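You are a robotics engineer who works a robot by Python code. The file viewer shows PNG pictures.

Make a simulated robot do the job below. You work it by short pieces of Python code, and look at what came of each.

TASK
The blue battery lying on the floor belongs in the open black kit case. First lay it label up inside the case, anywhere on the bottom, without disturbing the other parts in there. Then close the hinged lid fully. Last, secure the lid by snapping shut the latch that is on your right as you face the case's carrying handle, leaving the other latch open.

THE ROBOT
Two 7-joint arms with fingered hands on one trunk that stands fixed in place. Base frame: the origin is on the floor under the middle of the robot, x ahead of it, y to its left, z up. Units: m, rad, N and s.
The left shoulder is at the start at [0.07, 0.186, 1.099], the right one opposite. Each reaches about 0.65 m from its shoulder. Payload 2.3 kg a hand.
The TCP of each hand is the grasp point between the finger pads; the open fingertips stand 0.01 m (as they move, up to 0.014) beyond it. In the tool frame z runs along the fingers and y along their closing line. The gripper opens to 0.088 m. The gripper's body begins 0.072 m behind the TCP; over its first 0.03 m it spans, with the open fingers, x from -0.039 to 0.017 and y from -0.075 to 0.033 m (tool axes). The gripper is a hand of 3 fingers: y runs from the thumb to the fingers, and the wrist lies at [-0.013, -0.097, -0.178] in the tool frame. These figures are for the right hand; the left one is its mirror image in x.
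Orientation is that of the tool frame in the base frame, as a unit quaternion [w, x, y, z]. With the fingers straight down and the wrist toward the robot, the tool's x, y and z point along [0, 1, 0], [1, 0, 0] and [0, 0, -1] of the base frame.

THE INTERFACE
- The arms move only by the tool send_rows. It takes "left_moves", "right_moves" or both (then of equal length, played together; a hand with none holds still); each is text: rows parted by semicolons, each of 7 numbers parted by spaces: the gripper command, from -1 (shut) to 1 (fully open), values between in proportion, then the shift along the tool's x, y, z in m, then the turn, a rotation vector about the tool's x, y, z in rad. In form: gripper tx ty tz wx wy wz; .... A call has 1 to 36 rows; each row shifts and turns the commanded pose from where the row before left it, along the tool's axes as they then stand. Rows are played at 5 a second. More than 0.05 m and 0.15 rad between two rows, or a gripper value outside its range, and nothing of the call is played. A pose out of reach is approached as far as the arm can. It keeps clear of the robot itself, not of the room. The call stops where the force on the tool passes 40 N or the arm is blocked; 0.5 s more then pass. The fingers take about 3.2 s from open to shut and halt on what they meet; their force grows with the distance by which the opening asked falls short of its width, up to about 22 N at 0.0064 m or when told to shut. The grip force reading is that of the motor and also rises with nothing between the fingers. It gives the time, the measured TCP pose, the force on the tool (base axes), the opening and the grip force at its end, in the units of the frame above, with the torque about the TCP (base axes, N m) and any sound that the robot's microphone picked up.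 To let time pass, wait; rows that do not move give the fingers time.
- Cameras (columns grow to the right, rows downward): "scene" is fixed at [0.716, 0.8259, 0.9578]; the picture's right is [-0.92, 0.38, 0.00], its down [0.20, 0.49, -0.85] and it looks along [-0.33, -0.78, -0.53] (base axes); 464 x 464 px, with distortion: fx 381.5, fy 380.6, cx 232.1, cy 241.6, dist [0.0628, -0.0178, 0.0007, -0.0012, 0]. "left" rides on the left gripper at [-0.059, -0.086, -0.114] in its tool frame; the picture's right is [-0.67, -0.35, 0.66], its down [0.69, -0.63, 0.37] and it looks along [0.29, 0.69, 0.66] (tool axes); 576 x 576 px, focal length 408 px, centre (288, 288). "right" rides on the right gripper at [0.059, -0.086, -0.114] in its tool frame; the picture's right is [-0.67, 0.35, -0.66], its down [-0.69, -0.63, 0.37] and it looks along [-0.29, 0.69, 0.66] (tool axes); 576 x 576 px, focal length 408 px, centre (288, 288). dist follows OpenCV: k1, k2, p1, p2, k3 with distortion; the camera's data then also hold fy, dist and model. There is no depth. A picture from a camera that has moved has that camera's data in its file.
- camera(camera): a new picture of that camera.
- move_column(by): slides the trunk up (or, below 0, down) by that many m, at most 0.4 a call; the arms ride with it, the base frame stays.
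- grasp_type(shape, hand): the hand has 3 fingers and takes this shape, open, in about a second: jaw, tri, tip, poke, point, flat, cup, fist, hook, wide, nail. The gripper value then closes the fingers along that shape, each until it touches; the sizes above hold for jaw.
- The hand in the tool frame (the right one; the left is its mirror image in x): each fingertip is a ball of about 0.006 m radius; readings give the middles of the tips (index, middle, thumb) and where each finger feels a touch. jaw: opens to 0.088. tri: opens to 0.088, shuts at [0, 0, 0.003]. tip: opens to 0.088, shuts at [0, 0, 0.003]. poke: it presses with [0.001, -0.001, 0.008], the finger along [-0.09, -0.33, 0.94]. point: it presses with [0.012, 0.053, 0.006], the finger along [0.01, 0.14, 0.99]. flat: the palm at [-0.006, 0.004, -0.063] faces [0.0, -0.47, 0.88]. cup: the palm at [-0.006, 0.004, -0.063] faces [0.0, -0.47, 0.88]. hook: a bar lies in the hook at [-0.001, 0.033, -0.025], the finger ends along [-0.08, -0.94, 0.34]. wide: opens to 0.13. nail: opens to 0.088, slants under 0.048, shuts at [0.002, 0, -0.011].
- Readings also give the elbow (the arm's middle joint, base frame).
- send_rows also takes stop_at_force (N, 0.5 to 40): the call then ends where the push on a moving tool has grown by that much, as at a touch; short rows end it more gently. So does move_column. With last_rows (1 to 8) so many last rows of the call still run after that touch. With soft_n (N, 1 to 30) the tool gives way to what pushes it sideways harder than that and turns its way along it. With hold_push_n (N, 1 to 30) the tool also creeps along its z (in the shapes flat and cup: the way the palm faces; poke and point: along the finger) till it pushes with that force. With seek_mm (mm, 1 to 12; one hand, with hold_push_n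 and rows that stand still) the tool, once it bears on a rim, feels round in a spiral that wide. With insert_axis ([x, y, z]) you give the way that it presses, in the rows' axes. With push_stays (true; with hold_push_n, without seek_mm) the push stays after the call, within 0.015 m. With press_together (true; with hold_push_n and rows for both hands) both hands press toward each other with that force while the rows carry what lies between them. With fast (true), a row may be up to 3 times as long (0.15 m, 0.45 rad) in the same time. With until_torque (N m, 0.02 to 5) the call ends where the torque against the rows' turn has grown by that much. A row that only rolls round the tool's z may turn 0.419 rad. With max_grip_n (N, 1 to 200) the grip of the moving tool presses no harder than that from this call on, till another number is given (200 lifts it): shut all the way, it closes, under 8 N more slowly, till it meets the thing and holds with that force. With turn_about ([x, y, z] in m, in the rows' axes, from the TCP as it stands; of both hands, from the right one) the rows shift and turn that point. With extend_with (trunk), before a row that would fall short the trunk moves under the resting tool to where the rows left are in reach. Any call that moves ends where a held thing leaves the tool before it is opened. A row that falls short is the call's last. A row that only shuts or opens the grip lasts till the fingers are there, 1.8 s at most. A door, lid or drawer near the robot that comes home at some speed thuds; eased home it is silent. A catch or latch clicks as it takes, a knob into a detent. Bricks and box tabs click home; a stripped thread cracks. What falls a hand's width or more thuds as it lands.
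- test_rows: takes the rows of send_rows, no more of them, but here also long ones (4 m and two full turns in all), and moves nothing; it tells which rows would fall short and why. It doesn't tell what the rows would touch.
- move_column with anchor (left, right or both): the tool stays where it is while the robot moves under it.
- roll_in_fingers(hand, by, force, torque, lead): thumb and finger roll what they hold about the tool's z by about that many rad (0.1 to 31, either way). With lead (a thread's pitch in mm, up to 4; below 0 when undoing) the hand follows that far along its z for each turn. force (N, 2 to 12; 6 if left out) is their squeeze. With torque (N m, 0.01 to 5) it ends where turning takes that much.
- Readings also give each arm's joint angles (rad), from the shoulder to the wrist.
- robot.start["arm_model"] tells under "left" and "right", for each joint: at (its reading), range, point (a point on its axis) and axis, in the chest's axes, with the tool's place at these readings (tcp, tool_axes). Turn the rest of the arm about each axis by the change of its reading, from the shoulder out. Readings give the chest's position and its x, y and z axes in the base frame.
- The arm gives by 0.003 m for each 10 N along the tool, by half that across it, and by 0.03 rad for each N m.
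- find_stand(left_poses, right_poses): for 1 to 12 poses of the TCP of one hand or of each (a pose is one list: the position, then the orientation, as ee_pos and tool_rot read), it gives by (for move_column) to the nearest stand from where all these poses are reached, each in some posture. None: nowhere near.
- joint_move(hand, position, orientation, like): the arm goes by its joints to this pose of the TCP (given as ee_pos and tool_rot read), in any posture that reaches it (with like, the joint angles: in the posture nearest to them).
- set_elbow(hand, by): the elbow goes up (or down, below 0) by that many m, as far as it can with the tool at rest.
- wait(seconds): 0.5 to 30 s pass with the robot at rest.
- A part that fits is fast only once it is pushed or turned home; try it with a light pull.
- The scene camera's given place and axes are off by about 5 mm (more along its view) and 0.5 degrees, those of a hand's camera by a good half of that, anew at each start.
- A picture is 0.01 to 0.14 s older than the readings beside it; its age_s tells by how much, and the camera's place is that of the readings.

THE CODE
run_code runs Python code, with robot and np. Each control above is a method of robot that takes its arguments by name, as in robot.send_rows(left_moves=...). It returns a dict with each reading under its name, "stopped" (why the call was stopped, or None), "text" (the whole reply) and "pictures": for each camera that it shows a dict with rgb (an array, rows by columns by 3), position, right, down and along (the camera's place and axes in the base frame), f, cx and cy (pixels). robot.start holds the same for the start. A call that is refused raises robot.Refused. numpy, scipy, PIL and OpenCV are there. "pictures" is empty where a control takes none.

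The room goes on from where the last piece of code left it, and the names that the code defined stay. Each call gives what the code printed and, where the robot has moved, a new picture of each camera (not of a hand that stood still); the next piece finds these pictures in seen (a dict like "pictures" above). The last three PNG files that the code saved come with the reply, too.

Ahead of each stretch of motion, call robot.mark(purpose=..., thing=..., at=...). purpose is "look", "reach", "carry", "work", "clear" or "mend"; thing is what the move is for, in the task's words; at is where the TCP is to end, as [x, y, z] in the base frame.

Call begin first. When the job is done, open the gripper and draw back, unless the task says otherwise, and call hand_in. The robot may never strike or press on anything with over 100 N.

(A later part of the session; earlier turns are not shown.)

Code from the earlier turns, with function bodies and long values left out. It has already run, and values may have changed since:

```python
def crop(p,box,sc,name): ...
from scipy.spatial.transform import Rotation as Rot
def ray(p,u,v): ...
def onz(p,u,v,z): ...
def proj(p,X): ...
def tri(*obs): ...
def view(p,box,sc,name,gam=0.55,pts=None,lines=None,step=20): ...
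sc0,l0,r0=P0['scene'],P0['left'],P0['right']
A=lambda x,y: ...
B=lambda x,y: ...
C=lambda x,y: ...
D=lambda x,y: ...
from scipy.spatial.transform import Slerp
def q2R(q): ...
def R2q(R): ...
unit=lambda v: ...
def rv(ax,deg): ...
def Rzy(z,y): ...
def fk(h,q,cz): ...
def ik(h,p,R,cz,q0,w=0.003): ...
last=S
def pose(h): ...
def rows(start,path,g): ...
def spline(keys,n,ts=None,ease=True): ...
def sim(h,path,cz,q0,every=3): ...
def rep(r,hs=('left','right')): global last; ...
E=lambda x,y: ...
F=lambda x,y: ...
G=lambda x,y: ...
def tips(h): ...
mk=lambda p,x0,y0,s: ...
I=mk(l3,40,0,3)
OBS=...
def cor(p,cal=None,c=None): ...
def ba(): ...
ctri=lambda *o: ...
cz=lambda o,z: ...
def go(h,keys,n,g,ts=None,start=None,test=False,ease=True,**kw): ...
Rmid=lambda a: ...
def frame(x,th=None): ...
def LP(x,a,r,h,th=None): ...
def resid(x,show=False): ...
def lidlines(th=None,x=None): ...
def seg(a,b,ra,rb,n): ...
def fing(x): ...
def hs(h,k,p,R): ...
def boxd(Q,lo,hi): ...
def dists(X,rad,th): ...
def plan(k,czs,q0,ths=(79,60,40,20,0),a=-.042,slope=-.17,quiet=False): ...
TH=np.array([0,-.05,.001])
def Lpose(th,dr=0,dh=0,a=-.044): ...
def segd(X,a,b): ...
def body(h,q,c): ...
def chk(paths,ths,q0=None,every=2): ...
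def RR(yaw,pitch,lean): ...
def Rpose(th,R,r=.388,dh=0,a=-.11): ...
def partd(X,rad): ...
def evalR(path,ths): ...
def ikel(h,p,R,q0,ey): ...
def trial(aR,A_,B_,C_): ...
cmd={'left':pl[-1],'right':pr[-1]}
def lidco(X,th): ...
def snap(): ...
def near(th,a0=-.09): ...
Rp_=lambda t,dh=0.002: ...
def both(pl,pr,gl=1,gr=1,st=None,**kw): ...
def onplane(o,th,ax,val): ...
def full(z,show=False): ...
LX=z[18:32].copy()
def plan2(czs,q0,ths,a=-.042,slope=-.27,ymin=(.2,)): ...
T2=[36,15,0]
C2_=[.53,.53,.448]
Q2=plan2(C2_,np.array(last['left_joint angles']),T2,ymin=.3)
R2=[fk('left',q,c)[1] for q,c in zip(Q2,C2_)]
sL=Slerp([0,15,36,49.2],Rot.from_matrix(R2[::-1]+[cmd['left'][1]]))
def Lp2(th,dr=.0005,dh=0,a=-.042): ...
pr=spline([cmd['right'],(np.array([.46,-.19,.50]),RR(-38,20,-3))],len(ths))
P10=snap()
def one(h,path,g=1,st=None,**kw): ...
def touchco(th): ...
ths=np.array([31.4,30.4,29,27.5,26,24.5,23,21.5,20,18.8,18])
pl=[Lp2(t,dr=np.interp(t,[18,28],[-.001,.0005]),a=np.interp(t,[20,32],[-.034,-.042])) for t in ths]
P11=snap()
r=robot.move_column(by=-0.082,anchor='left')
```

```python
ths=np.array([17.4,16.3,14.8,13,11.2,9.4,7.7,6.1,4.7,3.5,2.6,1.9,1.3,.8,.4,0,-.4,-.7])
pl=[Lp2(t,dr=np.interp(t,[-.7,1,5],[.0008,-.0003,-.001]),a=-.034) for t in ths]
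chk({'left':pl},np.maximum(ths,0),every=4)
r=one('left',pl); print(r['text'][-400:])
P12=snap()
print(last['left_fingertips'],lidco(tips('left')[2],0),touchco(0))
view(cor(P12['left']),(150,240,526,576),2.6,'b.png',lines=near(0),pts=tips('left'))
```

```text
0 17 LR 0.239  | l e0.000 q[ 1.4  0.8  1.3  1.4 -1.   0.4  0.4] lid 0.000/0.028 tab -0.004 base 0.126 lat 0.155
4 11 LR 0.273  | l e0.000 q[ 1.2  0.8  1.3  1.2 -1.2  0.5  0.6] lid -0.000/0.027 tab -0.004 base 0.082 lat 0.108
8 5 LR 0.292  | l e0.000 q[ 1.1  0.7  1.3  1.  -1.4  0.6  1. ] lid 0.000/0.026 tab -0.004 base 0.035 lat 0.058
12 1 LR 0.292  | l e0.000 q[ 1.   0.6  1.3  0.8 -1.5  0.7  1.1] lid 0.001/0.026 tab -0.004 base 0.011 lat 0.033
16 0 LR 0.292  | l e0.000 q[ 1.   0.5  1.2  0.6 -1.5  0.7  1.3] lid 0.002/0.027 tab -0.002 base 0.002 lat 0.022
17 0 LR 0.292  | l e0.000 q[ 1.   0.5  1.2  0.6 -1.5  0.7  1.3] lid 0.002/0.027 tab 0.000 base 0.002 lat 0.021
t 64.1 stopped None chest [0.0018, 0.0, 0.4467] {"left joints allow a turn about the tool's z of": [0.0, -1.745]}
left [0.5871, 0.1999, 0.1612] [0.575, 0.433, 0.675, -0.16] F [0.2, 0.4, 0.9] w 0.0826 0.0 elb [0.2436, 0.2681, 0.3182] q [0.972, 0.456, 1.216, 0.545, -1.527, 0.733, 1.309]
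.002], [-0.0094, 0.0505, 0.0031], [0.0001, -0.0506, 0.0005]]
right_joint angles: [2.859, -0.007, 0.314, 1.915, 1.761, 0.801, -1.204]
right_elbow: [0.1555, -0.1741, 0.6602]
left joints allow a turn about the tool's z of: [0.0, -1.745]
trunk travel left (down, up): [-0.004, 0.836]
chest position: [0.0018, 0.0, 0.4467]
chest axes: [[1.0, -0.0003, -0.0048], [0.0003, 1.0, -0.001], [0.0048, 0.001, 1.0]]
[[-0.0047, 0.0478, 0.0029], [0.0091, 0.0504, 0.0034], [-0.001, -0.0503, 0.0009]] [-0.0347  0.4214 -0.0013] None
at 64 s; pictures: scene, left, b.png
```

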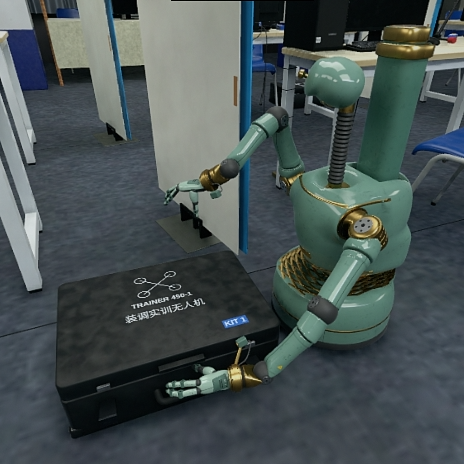

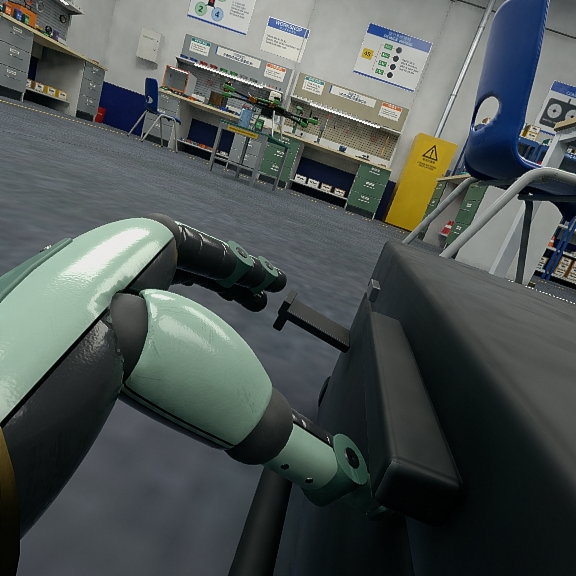

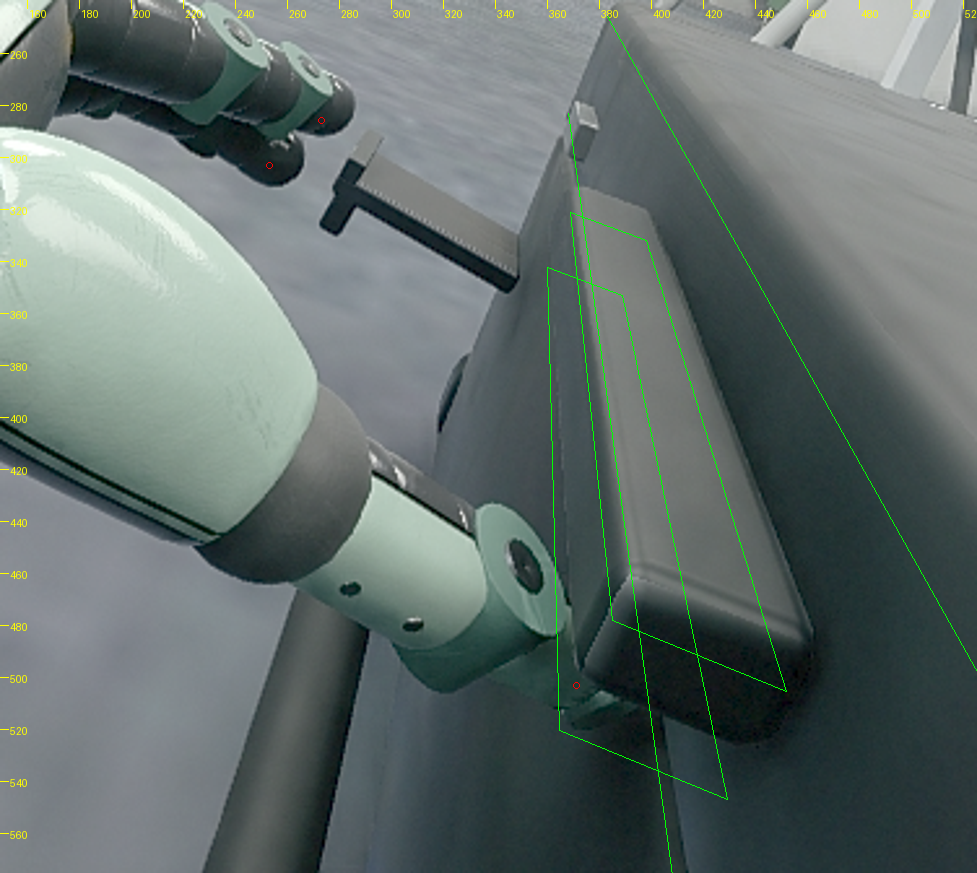

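```python
l12=P12['left']; Y=mk(l12,150,240,2.6)
for n in ('l2a','l2c','l2d','l2dlow','l1a','l1lip'): X,e=ctri(*OBS[n]); print(n,X,lidco(X,0))
for o in [Y(343,172),Y(355,178),Y(320,228),Y(334,236),Y(354,203),Y(360,188),Y(519,278),Y(511,292)]: print(onplane(o,0,0,.171))
print()
for o in [I(70,433),I(60,440),I(104,484),I(114,475),I(193,377),I(199,386)]: print(onplane(o,0,0,.171))
print()
for o in [E(155,315),E(139,332),E(178,368),E(195,350),E(332,172),E(340,184)]: print(onplane(o,0,0,-.208))
view(P12['scene'],(40,230,300,450),4,'a.png')
```

```text
l2a [0.4156 0.2314 0.1308] [-0.1704  0.4775 -0.0182]
l2c [0.4124 0.171  0.1149] [-0.1712  0.417  -0.0341]
l2d [0.3755 0.1728 0.1139] [-0.2081  0.4173 -0.0351]
l2dlow [0.3753 0.1728 0.1084] [-0.2084  0.4174 -0.0406]
l1a [0.7947 0.2164 0.1324] [ 0.209   0.4775 -0.0166]
l1lip [0.7611 0.2213 0.1078] [ 0.1753  0.481  -0.0411]
[ 0.171   0.4823 -0.0195]
[ 0.171   0.4782 -0.0199]
[ 0.171   0.4833 -0.0392]
[ 0.171   0.4784 -0.04  ]
[ 0.171   0.4759 -0.0276]
[ 0.171   0.4757 -0.0223]
[ 0.171   0.4207 -0.0312]
[ 0.171   0.4213 -0.0364]

[ 0.171   0.4747 -0.0162]
[ 0.171   0.4799 -0.0155]
[ 0.171   0.4814 -0.0398]
[ 0.171   0.4754 -0.04  ]
[ 0.171   0.4188 -0.0335]
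[ 0.171   0.4196 -0.0378]

[-0.208   0.4726 -0.0212]
[-0.208   0.4782 -0.021 ]
[-0.208   0.4788 -0.0427]
[-0.208   0.4726 -0.043 ]
[-0.208   0.4164 -0.0353]
[-0.208   0.4167 -0.0412]
at 64 s; pictures: a.png
```

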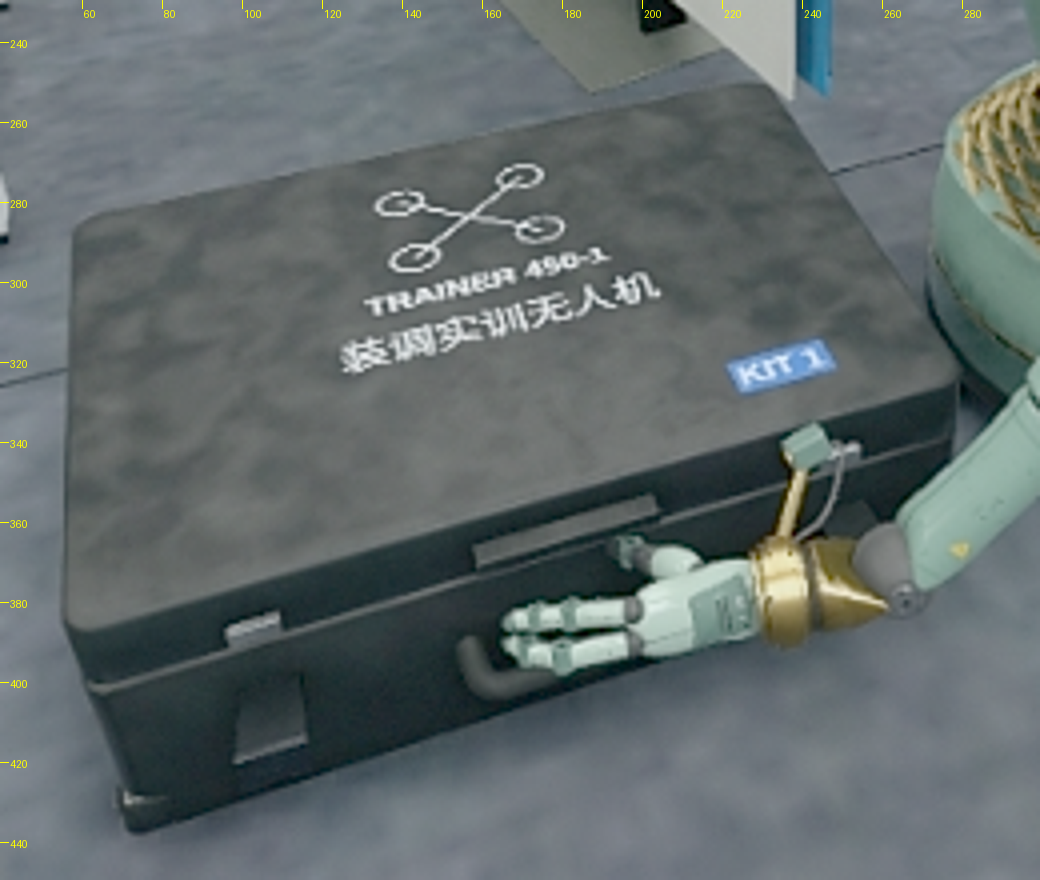

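```python
Rc0=frame(LX,0)[1]
def RL(yaw,pit):
    y,p=np.radians([yaw,pit]); return Rc0@Rzy([np.sin(y)*np.cos(p),-np.cos(y)*np.cos(p),-np.sin(p)],[np.cos(y),np.sin(y),0])
IX=np.array([-.005,.006,.003]); RLa=RL(18,10)
def Kp(dr,dh,R=RLa,a=-.184): return LP(LX,a,.419+dr,-.037+dh,0)-R@IX,R
p0,R0=pose('left'); sl=Slerp([0,1],Rot.from_matrix([R0,RLa])); sm=lambda t:sl(t).as_matrix()
pl=spline([(p0,R0),(p0+[-.015,.035,0],sm(.08)),(np.array([.50,.275,.135]),sm(.45)),(np.array([.425,.275,.098]),sm(.85)),Kp(.076,-.021)],20,ts=[0,.2,.5,.78,1])
chk({'left':pl},0,every=2)
robot.mark(purpose='reach',thing='right latch',at=pl[-1][0].tolist())
r=one('left',pl,np.clip(np.linspace(1.1,-1.4,20),-1,1),st=(p0,R0))
P13=snap()
print(last['left_fingertips'],[lidco(t,0) for t in tips('left')])
def latchlines(phi,a0=-.19):
    c,s=np.cos(np.radians(phi)),np.sin(np.radians(phi))
    prof=[(0,.003),(.055,.003),(.055,.005),(.061,.005),(.061,-.016),(.055,-.016),(.055,-.003),(0,-.003),(0,.003)]
    return [[LP(LX,a0+da,.419+u*c-n*s,-.037+u*s+n*c,0) for u,n in prof] for da in (-.0185,.0185)]
view(cor(P13['left']),(150,200,526,536),2.6,'b.png',lines=latchlines(12),pts=tips('left'))
```

```text
0 0 LR 0.292  | l e0.000 q[ 1.   0.4  1.2  0.5 -1.6  0.7  1.4] lid 0.008/0.032 tab 0.006 base 0.007 lat 0.022
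2 0 LR 0.292  | l e0.000 q[ 1.   0.5  1.2  0.5 -1.6  0.8  1.5] lid 0.022/0.046 tab 0.013 base 0.022 lat 0.033
4 0 LR 0.292  | l e0.000 q[ 1.   0.5  1.1  0.5 -1.6  0.8  1.5] lid 0.038/0.063 tab 0.025 base 0.038 lat 0.048
6 0 LR 0.292  | l e0.000 q[ 0.9  0.6  1.1  0.5 -1.7  0.9  1.7] lid 0.058/0.086 tab 0.048 base 0.040 lat 0.064
8 0 LR 0.292  | l e0.000 q[ 0.9  0.6  1.   0.5 -1.8  1.   1.8] lid 0.077/0.105 tab 0.083 base 0.055 lat 0.052
10 0 LR 0.292  | l e0.000 q[ 0.8  0.7  1.   0.5 -1.8  1.1  1.9] lid 0.084/0.111 tab 0.111 base 0.079 lat 0.023
12 0 LR 0.292  | l e0.000 q[ 0.7  0.6  1.   0.3 -1.8  1.2  2. ] lid 0.091/0.117 tab 0.117 base 0.074 lat 0.015
14 0 LR 0.292  | l e0.004 q[ 0.6  0.6  1.   0.2 -1.8  1.3  2.1] lid 0.095/0.120 tab 0.128 base 0.079 lat 0.016
16 0 LR 0.292  | l e0.002 q[ 0.6  0.6  0.9  0.2 -1.8  1.4  2.1] lid 0.093/0.117 tab 0.131 base 0.074 lat 0.020
18 0 LR 0.292  | l e0.000 q[ 0.6  0.6  0.9  0.2 -1.8  1.4  2. ] lid 0.088/0.109 tab 0.130 base 0.065 lat 0.025
19 0 LR 0.292  | l e0.000 q[ 0.6  0.6  0.9  0.4 -1.8  1.4  2. ] lid 0.085/0.105 tab 0.129 base 0.060 lat 0.027
left hand would fall short: row 15 (row 15: the arm is stretched; short by 0.009 m and 0.017 rad; another posture of the arm reaches the last pose; with extend_with the robot looks for a place from which the rows are in reach)
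left fingertips at the last pose, as now bent (base frame): [[0.444, 0.259, 0.092], [0.445, 0.261, 0.078], [0.349, 0.235, 0.088]]
[[-0.0047, 0.0478, 0.0029], [0.0091, 0.0504, 0.0034], [-0.001, -0.0503, 0.0009]] [array([0.0397, 0.4778, 0.0292]), array([0.0423, 0.4845, 0.0172]), array([-0.0347,  0.4214, -0.0013])]
at 64 s; pictures: scene, b.png
```

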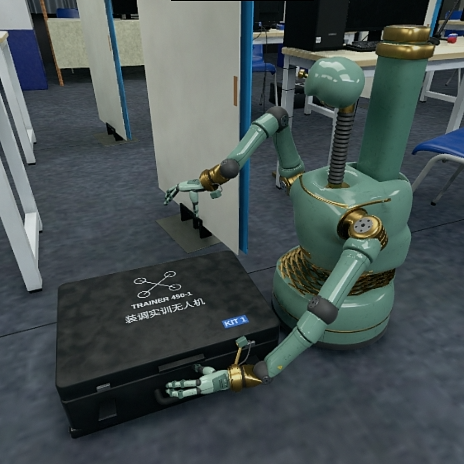

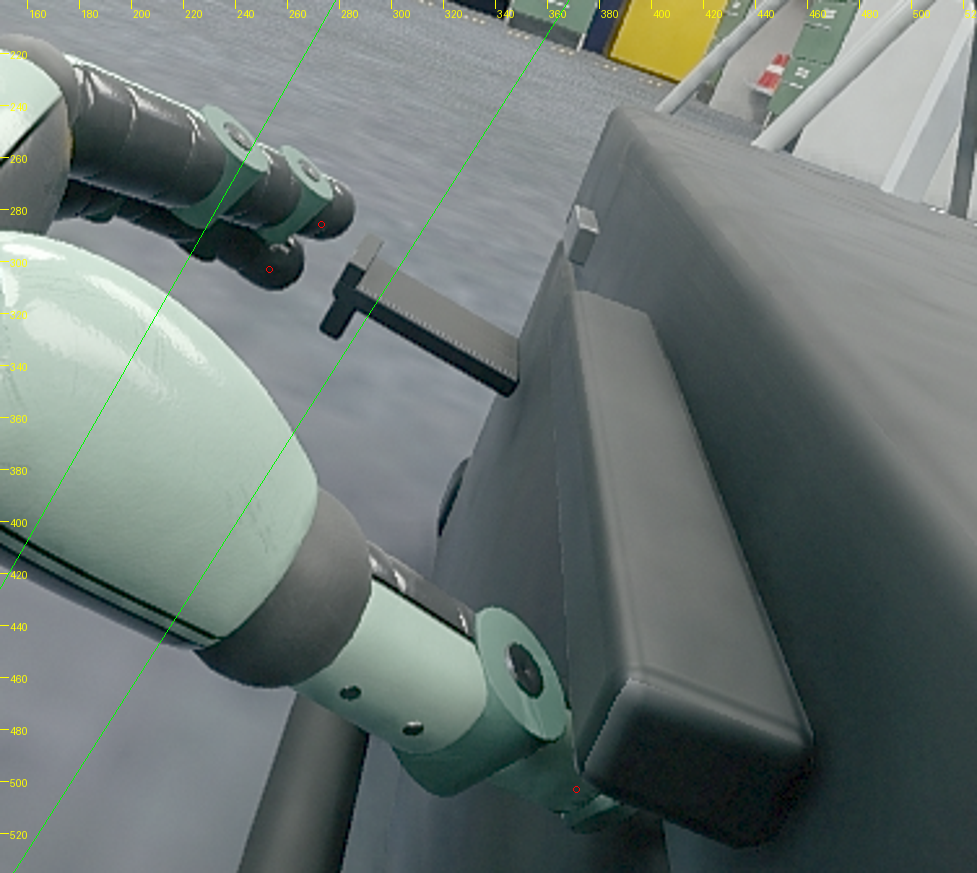

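```python
def RL(yaw,pit,roll=20):
    y,p=np.radians([yaw,pit]); return Rc0@Rzy([np.sin(y)*np.cos(p),-np.cos(y)*np.cos(p),-np.sin(p)],[np.cos(y),np.sin(y),-np.tan(np.radians(roll))])
RLa=RL(20,10)
def Kp(dr,dh,R=RLa,a=-.184): return LP(LX,a,.419+dr,-.037+dh,0)-R@IX,R
sl=Slerp([0,1],Rot.from_matrix([R0,RLa]))
pl=spline([(p0,R0),(p0+[-.015,.035,0],sm(.08)),(np.array([.50,.275,.132]),sm(.45)),(np.array([.425,.275,.098]),sm(.85)),Kp(.076,-.021)],20,ts=[0,.2,.5,.78,1])
chk({'left':pl},0,every=2)
robot.mark(purpose='reach',thing='right latch',at=pl[-1][0].tolist())
r=one('left',pl,np.clip(np.linspace(1.1,-1.4,20),-1,1),st=(p0,R0))
P13=snap()
print(last['left_fingertips'],[lidco(t,0) for t in tips('left')])
view(cor(P13['left']),(180,200,556,536),2.6,'b.png',lines=latchlines(12),pts=tips('left'))
view(cor(P13['scene']),(200,310,330,430),7,'a.png',lines=latchlines(12),pts=tips('left'))
```

```text
0 0 LR 0.292  | l e0.000 q[ 1.   0.4  1.2  0.5 -1.6  0.7  1.4] lid 0.007/0.032 tab 0.005 base 0.007 lat 0.022
2 0 LR 0.292  | l e0.000 q[ 1.   0.5  1.2  0.5 -1.6  0.7  1.5] lid 0.021/0.046 tab 0.012 base 0.021 lat 0.033
4 0 LR 0.292  | l e0.000 q[ 1.   0.6  1.1  0.6 -1.6  0.8  1.5] lid 0.037/0.064 tab 0.024 base 0.037 lat 0.048
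6 0 LR 0.292  | l e0.000 q[ 1.   0.7  1.1  0.7 -1.7  0.8  1.6] lid 0.057/0.084 tab 0.046 base 0.042 lat 0.062
8 0 LR 0.292  | l e0.000 q[ 1.   0.7  1.   0.7 -1.7  0.9  1.8] lid 0.075/0.103 tab 0.080 base 0.056 lat 0.051
10 0 LR 0.292  | l e0.000 q[ 1.   0.8  1.   0.8 -1.8  0.9  1.8] lid 0.080/0.108 tab 0.110 base 0.077 lat 0.023
12 0 LR 0.292  | l e0.000 q[ 0.9  0.9  0.9  0.8 -1.8  1.   1.9] lid 0.084/0.112 tab 0.126 base 0.076 lat 0.012
14 0 LR 0.292  | l e0.000 q[ 0.9  0.9  0.9  0.8 -1.9  1.   2. ] lid 0.088/0.116 tab 0.139 base 0.079 lat 0.013
16 0 LR 0.292  | l e0.000 q[ 0.9  0.9  0.9  0.9 -1.9  1.   2. ] lid 0.082/0.110 tab 0.143 base 0.071 lat 0.012
18 0 LR 0.292  | l e0.000 q[ 0.9  0.9  0.9  1.  -1.9  1.   2. ] lid 0.073/0.100 tab 0.142 base 0.060 lat 0.017
19 0 LR 0.292  | l e0.000 q[ 0.9  0.9  0.9  1.  -1.9  1.   2. ] lid 0.070/0.096 tab 0.141 base 0.056 lat 0.019
t 68.7 stopped None chest [0.0024, 0.0005, 0.4465] {"left joints allow a turn about the tool's z of": [0.349, -0.698]}
left [0.3944, 0.2495, 0.0906] [0.444, 0.338, 0.69, -0.462] F [-0.8, 0.1, 0.3] w 0.0001 2.6 elb [0.1792, 0.3599, 0.3454] q [0.909, 0.941, 0.857, 1.056, -1.888, 0.988, 1.958]
[[-0.0051, 0.0024, 0.0023], [0.0089, 0.001, 0.0031], [-0.0001, -0.006, 0.0027]] [array([-0.1875,  0.4933, -0.0548]), array([-0.1937,  0.4926, -0.0675]), array([-0.1965,  0.49  , -0.0567])]
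at 69 s; pictures: scene, left, b.png, a.png
```

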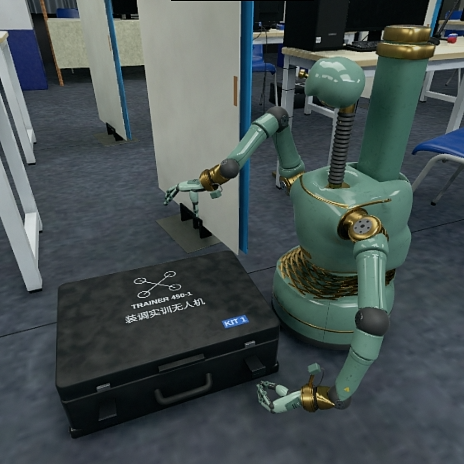

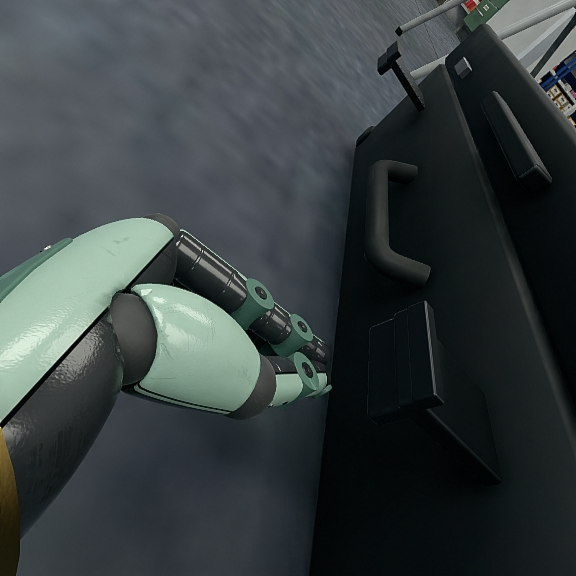

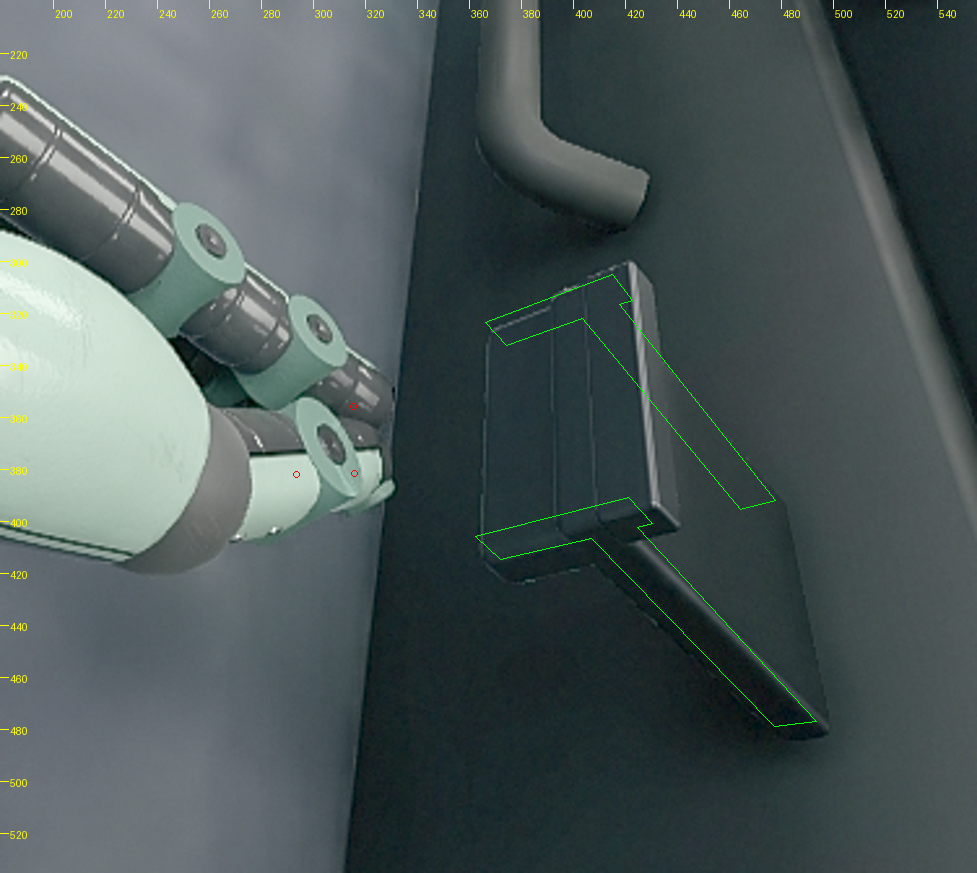

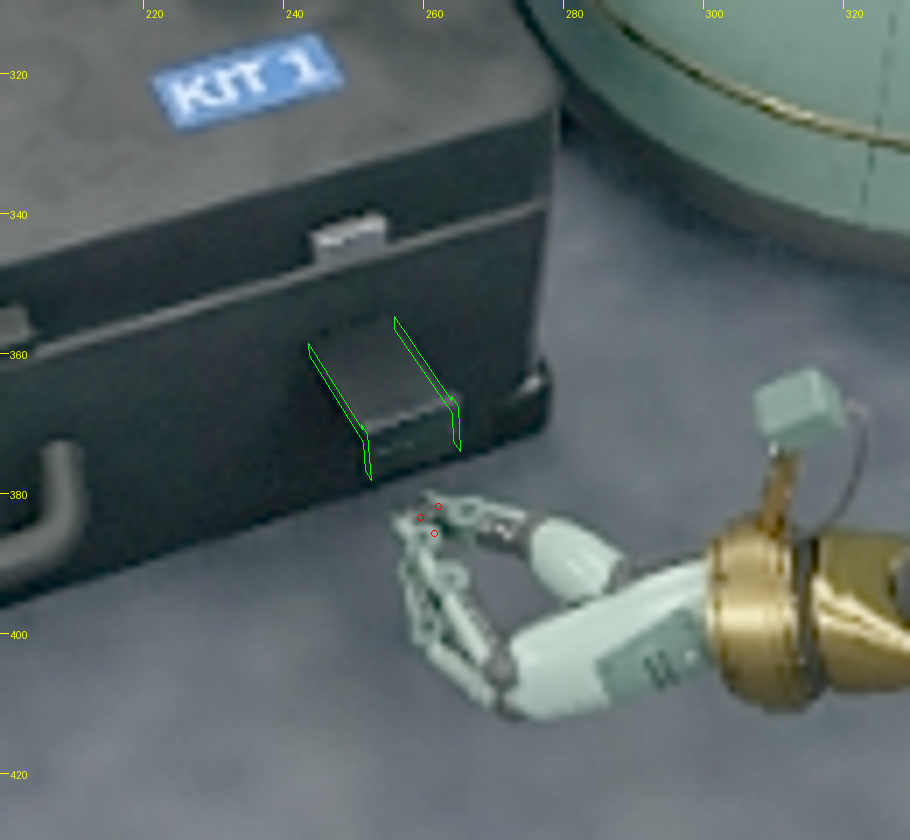

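```python
IX=np.array([-.005,.0024,.0023])
def Kq(rho,psi):
    R=RL(np.interp(psi,[-20,60],[20,10]),10); return Kp(rho*np.cos(np.radians(psi)),rho*np.sin(np.radians(psi)),R,a=-.187)
pl=[Kp(dr,dh,a=-.187) for dr,dh in [(.071,-.0205),(.063,-.021),(.055,-.021),(.049,-.019)]]+[Kq(np.interp(p,[-15,30,62],[.049,.048,.046]),p) for p in (-16,-9,-2,5,12,19,26,33,40,46,52,56,59)]
robot.mark(purpose='work',thing='right latch',at=Kp(.009,.044,RL(10,10),a=-.187)[0].tolist())
r=one('left',pl,-1)
P14=snap()
print(last['left_fingertips'],[lidco(t,0) for t in tips('left')],touchco(0))
view(cor(P14['left']),(180,240,556,576),2.6,'b.png',lines=latchlines(74),pts=tips('left'))
```

```text
t 74.1 stopped None chest [0.0024, 0.0005, 0.4466] {"left joints allow a turn about the tool's z of": [0.873, -0.698], 'heard': 'click'}
left [0.3934, 0.1983, 0.1495] [0.405, 0.393, 0.659, -0.498] F [-0.2, -0.3, -0.5] w 0.0001 2.5 elb [0.1764, 0.381, 0.3894] q [1.22, 1.094, 0.819, 1.459, -2.079, 0.744, 1.934]
[[-0.0061, 0.0023, 0.0029], [0.0096, 0.0027, 0.0039], [0.0023, -0.0033, 0.0006]] [array([-0.1864,  0.4407,  0.0049]), array([-0.1916,  0.4414, -0.0099]), array([-0.195 ,  0.4424, -0.0006])] None
at 74 s; pictures: scene, left, b.png
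```

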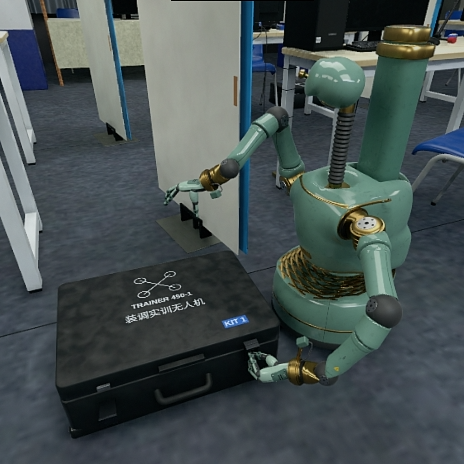

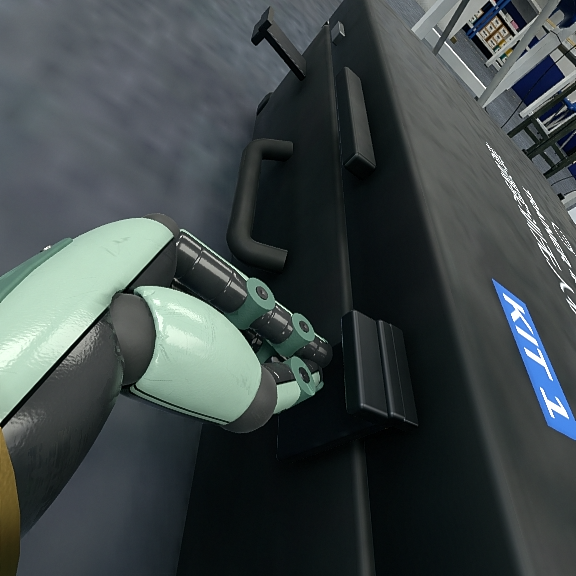

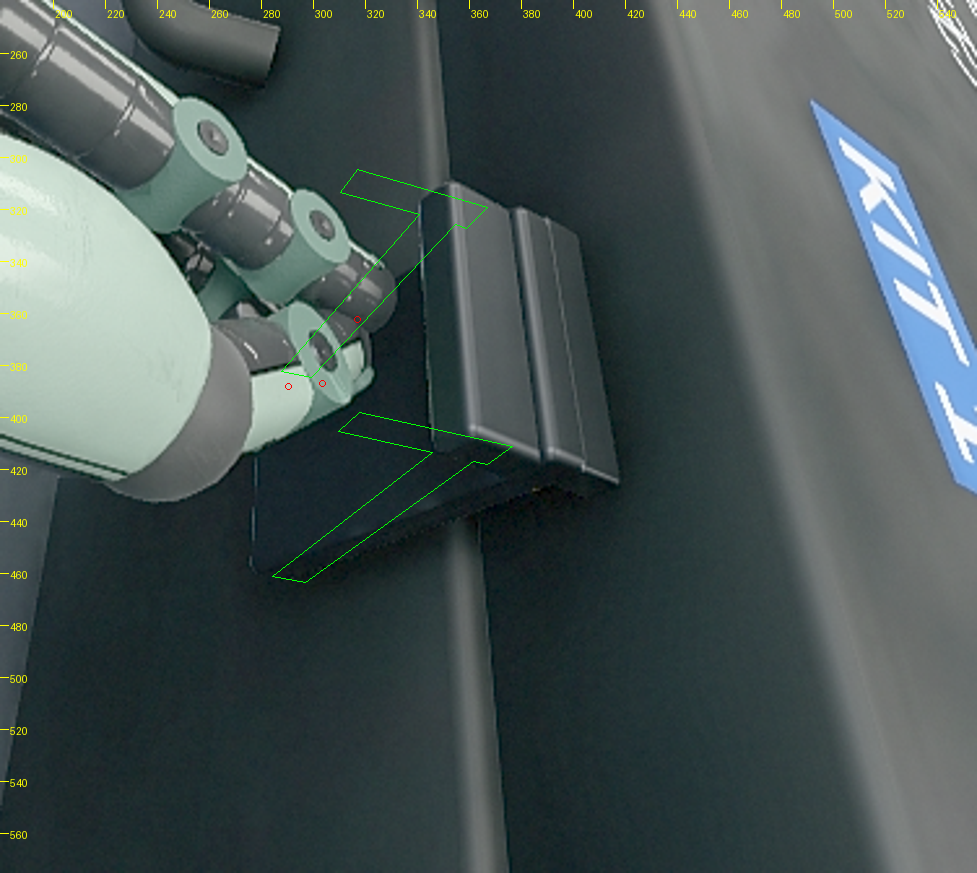

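```python
l14=P14['left']; Z=mk(l14,180,240,2.6)
for a in (-.208,-.211):
    print([onplane(o,0,0,a)[1:] for o in (Z(619,483),Z(584,470),Z(545,461),Z(470,430),Z(252,568))])
print([onplane(o,0,0,-.172)[1:] for o in (Z(579,236),Z(548,220),Z(515,208),Z(449,182))])
print('lid top edge',[onplane(o,0,2,LX[8]) for o in (Z(680,0),Z(900,873))],'seam',[onplane(o,0,1,.4135) for o in (Z(437,0),Z(415,0),Z(510,873),Z(472,873))])
view(cor(l14),(260,290,450,480),5,'a.png',gam=.4)
view(cor(l14),(260,290,450,480),5,'b.png',gam=.4,lines=latchlines(90))
```

```text
[array([0.4116, 0.0241]), array([0.4182, 0.0237]), array([0.4239, 0.0222]), array([0.4375, 0.0221]), array([ 0.4258, -0.0382])]
[array([0.4178, 0.0285]), array([0.424 , 0.0281]), array([0.4295, 0.0266]), array([0.4423, 0.0265]), array([ 0.4313, -0.0306])]
[array([0.4159, 0.0274]), array([0.4225, 0.0271]), array([0.4283, 0.026 ]), array([0.44  , 0.0241])]
lid top edge [array([-0.1167,  0.3937,  0.0425]), array([-0.2506,  0.402 ,  0.0425])] seam [array([-0.0957,  0.4135,  0.0005]), array([-0.0904,  0.4135, -0.006 ]), array([-0.2496,  0.4135,  0.0011]), array([-0.2493,  0.4135, -0.0051])]
at 74 s; pictures: a.png, b.png
```

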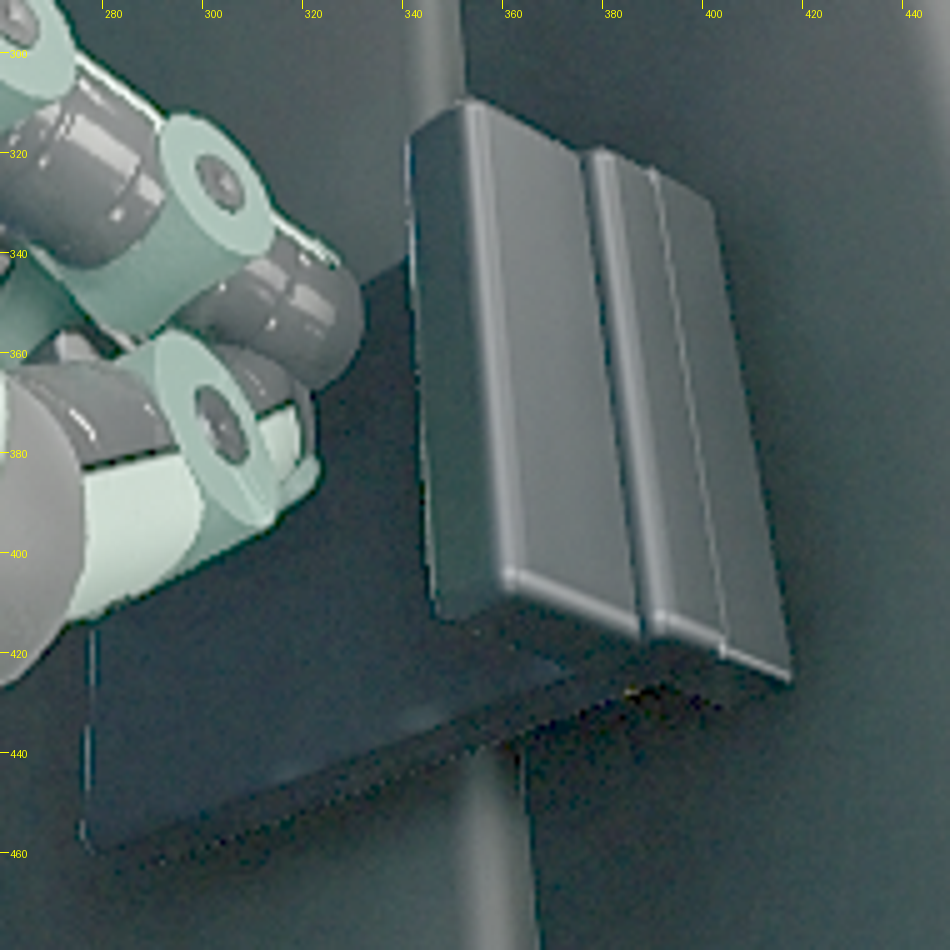

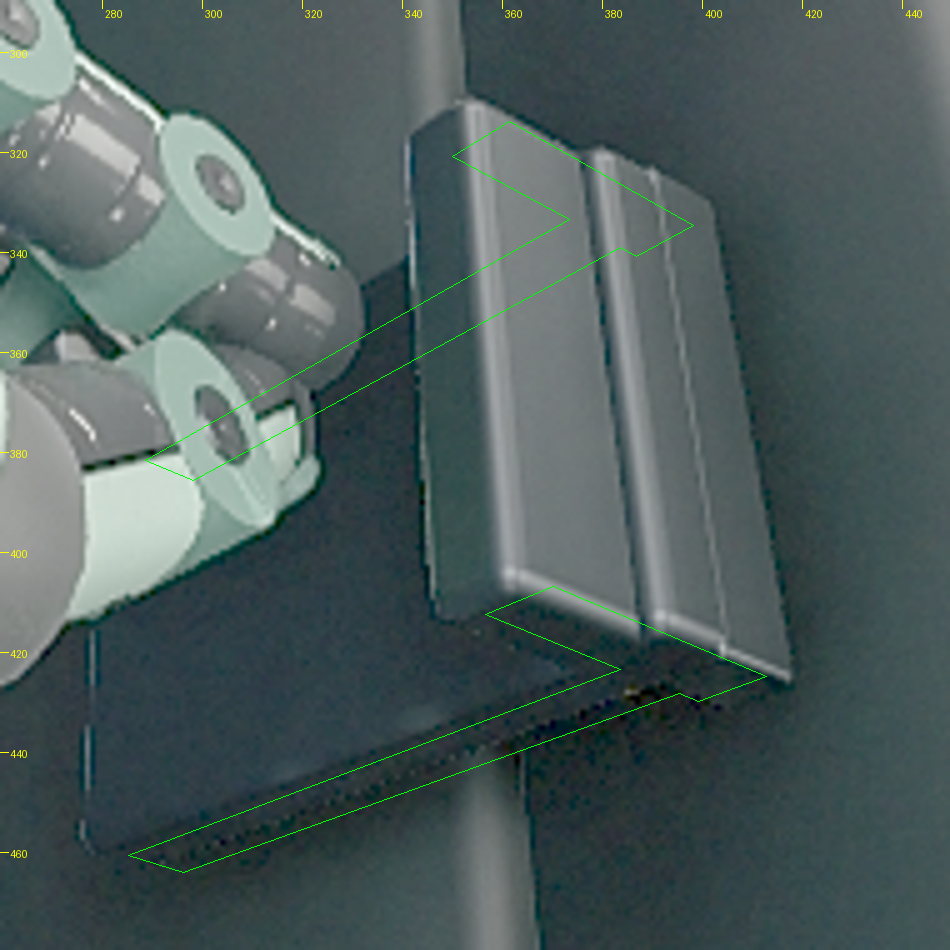

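```python
p0,R0=pose('left'); pe=np.array([.40,.30,.23]); Re=RL(30,20,10); sl=Slerp([0,1],Rot.from_matrix([R0,Re]))
pl=spline([(p0,R0),(p0+[0,.04,.004],sm(.15)),(pe,Re)],16,ts=[0,.35,1])
robot.mark(purpose='clear',thing='right latch',at=pe.tolist())
r=one('left',pl,np.clip(np.linspace(-1.3,1.2,16),-1,1),st=(p0,R0))
P15=snap()
view(P15['scene'],(40,230,320,450),3.6,'a.png')
view(sc0,(40,230,320,450),3.6,'b.png')
view(P15['left'],(250,150,576,576),2.2,'c.png',gam=.45)
```

```text
t 77.6 stopped None chest [0.0021, 0.0007, 0.4466] {"left joints allow a turn about the tool's z of": [1.396, 0.0]}
left [0.4019, 0.2994, 0.2284] [0.467, 0.368, 0.731, -0.336] F [0.0, -0.2, -0.6] w 0.0826 0.0 elb [0.0756, 0.4149, 0.4309] q [1.58, 1.62, 0.85, 1.791, -2.201, 0.353, 1.836]
at 78 s; pictures: scene, left, a.png, b.png, c.png
```

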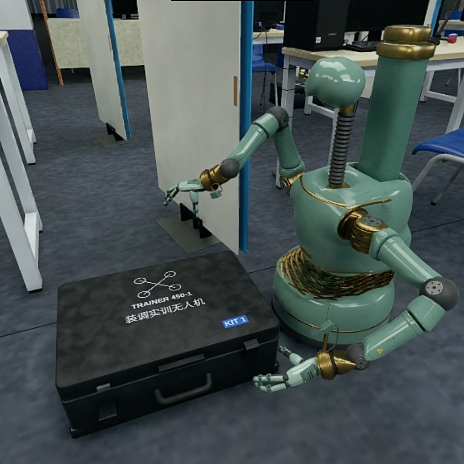

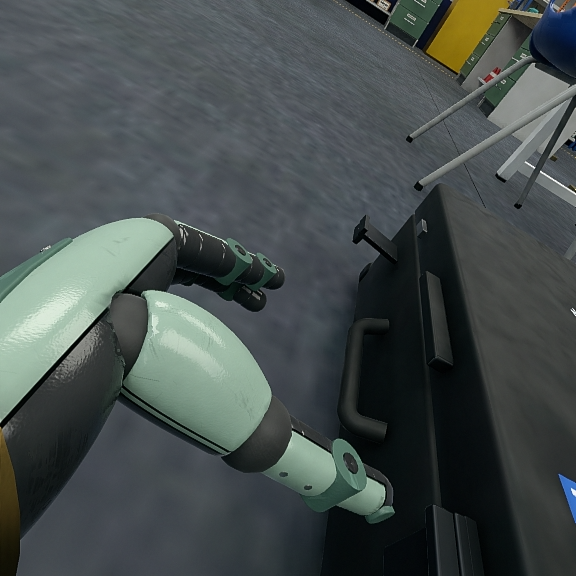

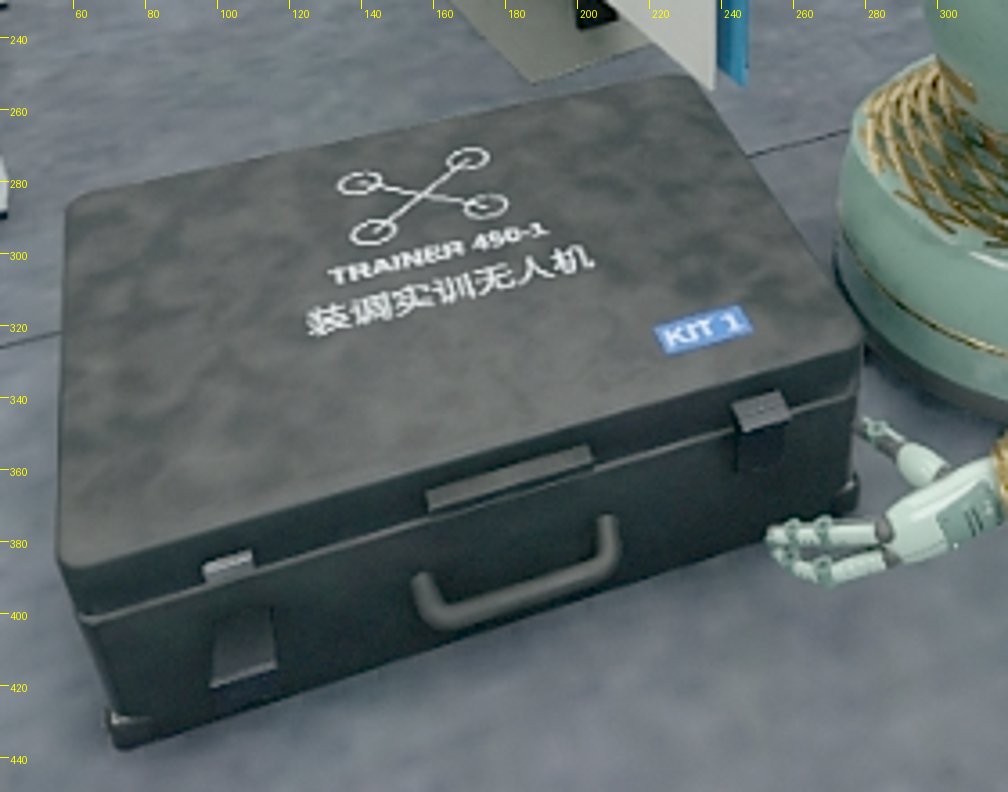

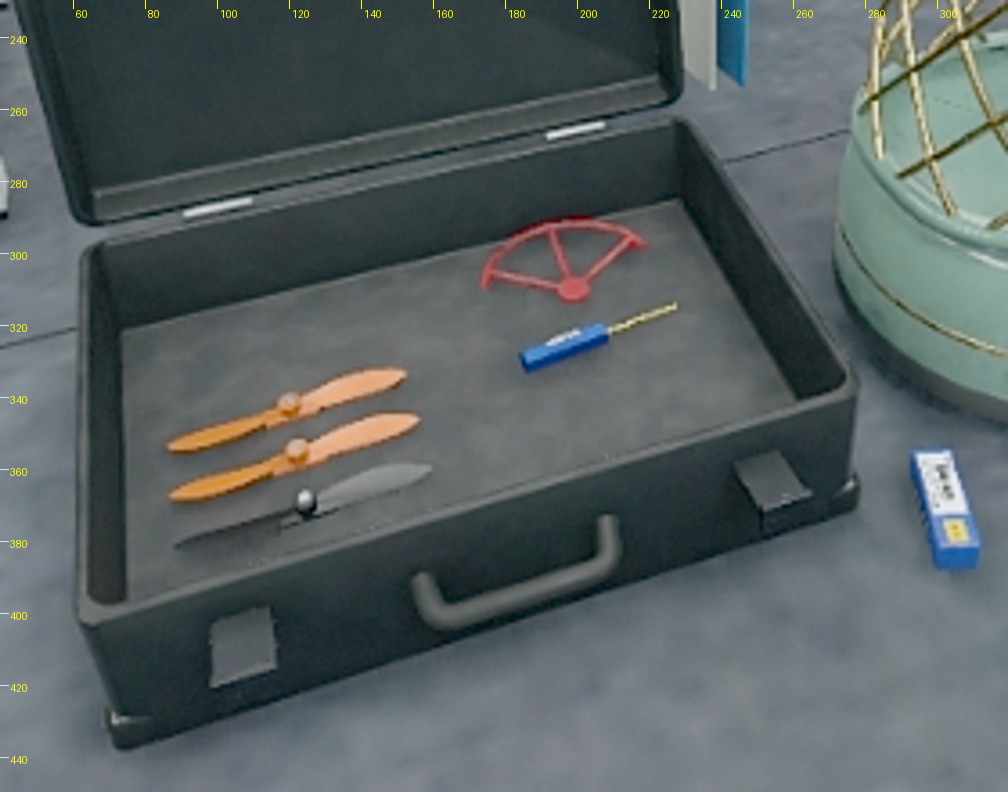

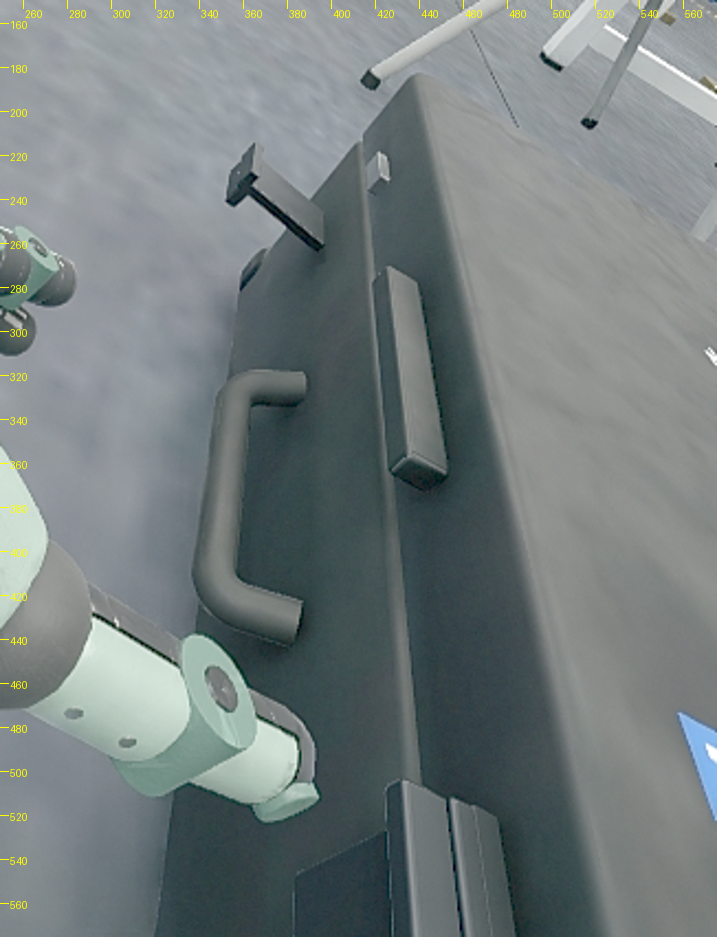

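Request:
hand_in()

```text
Handed in.
```

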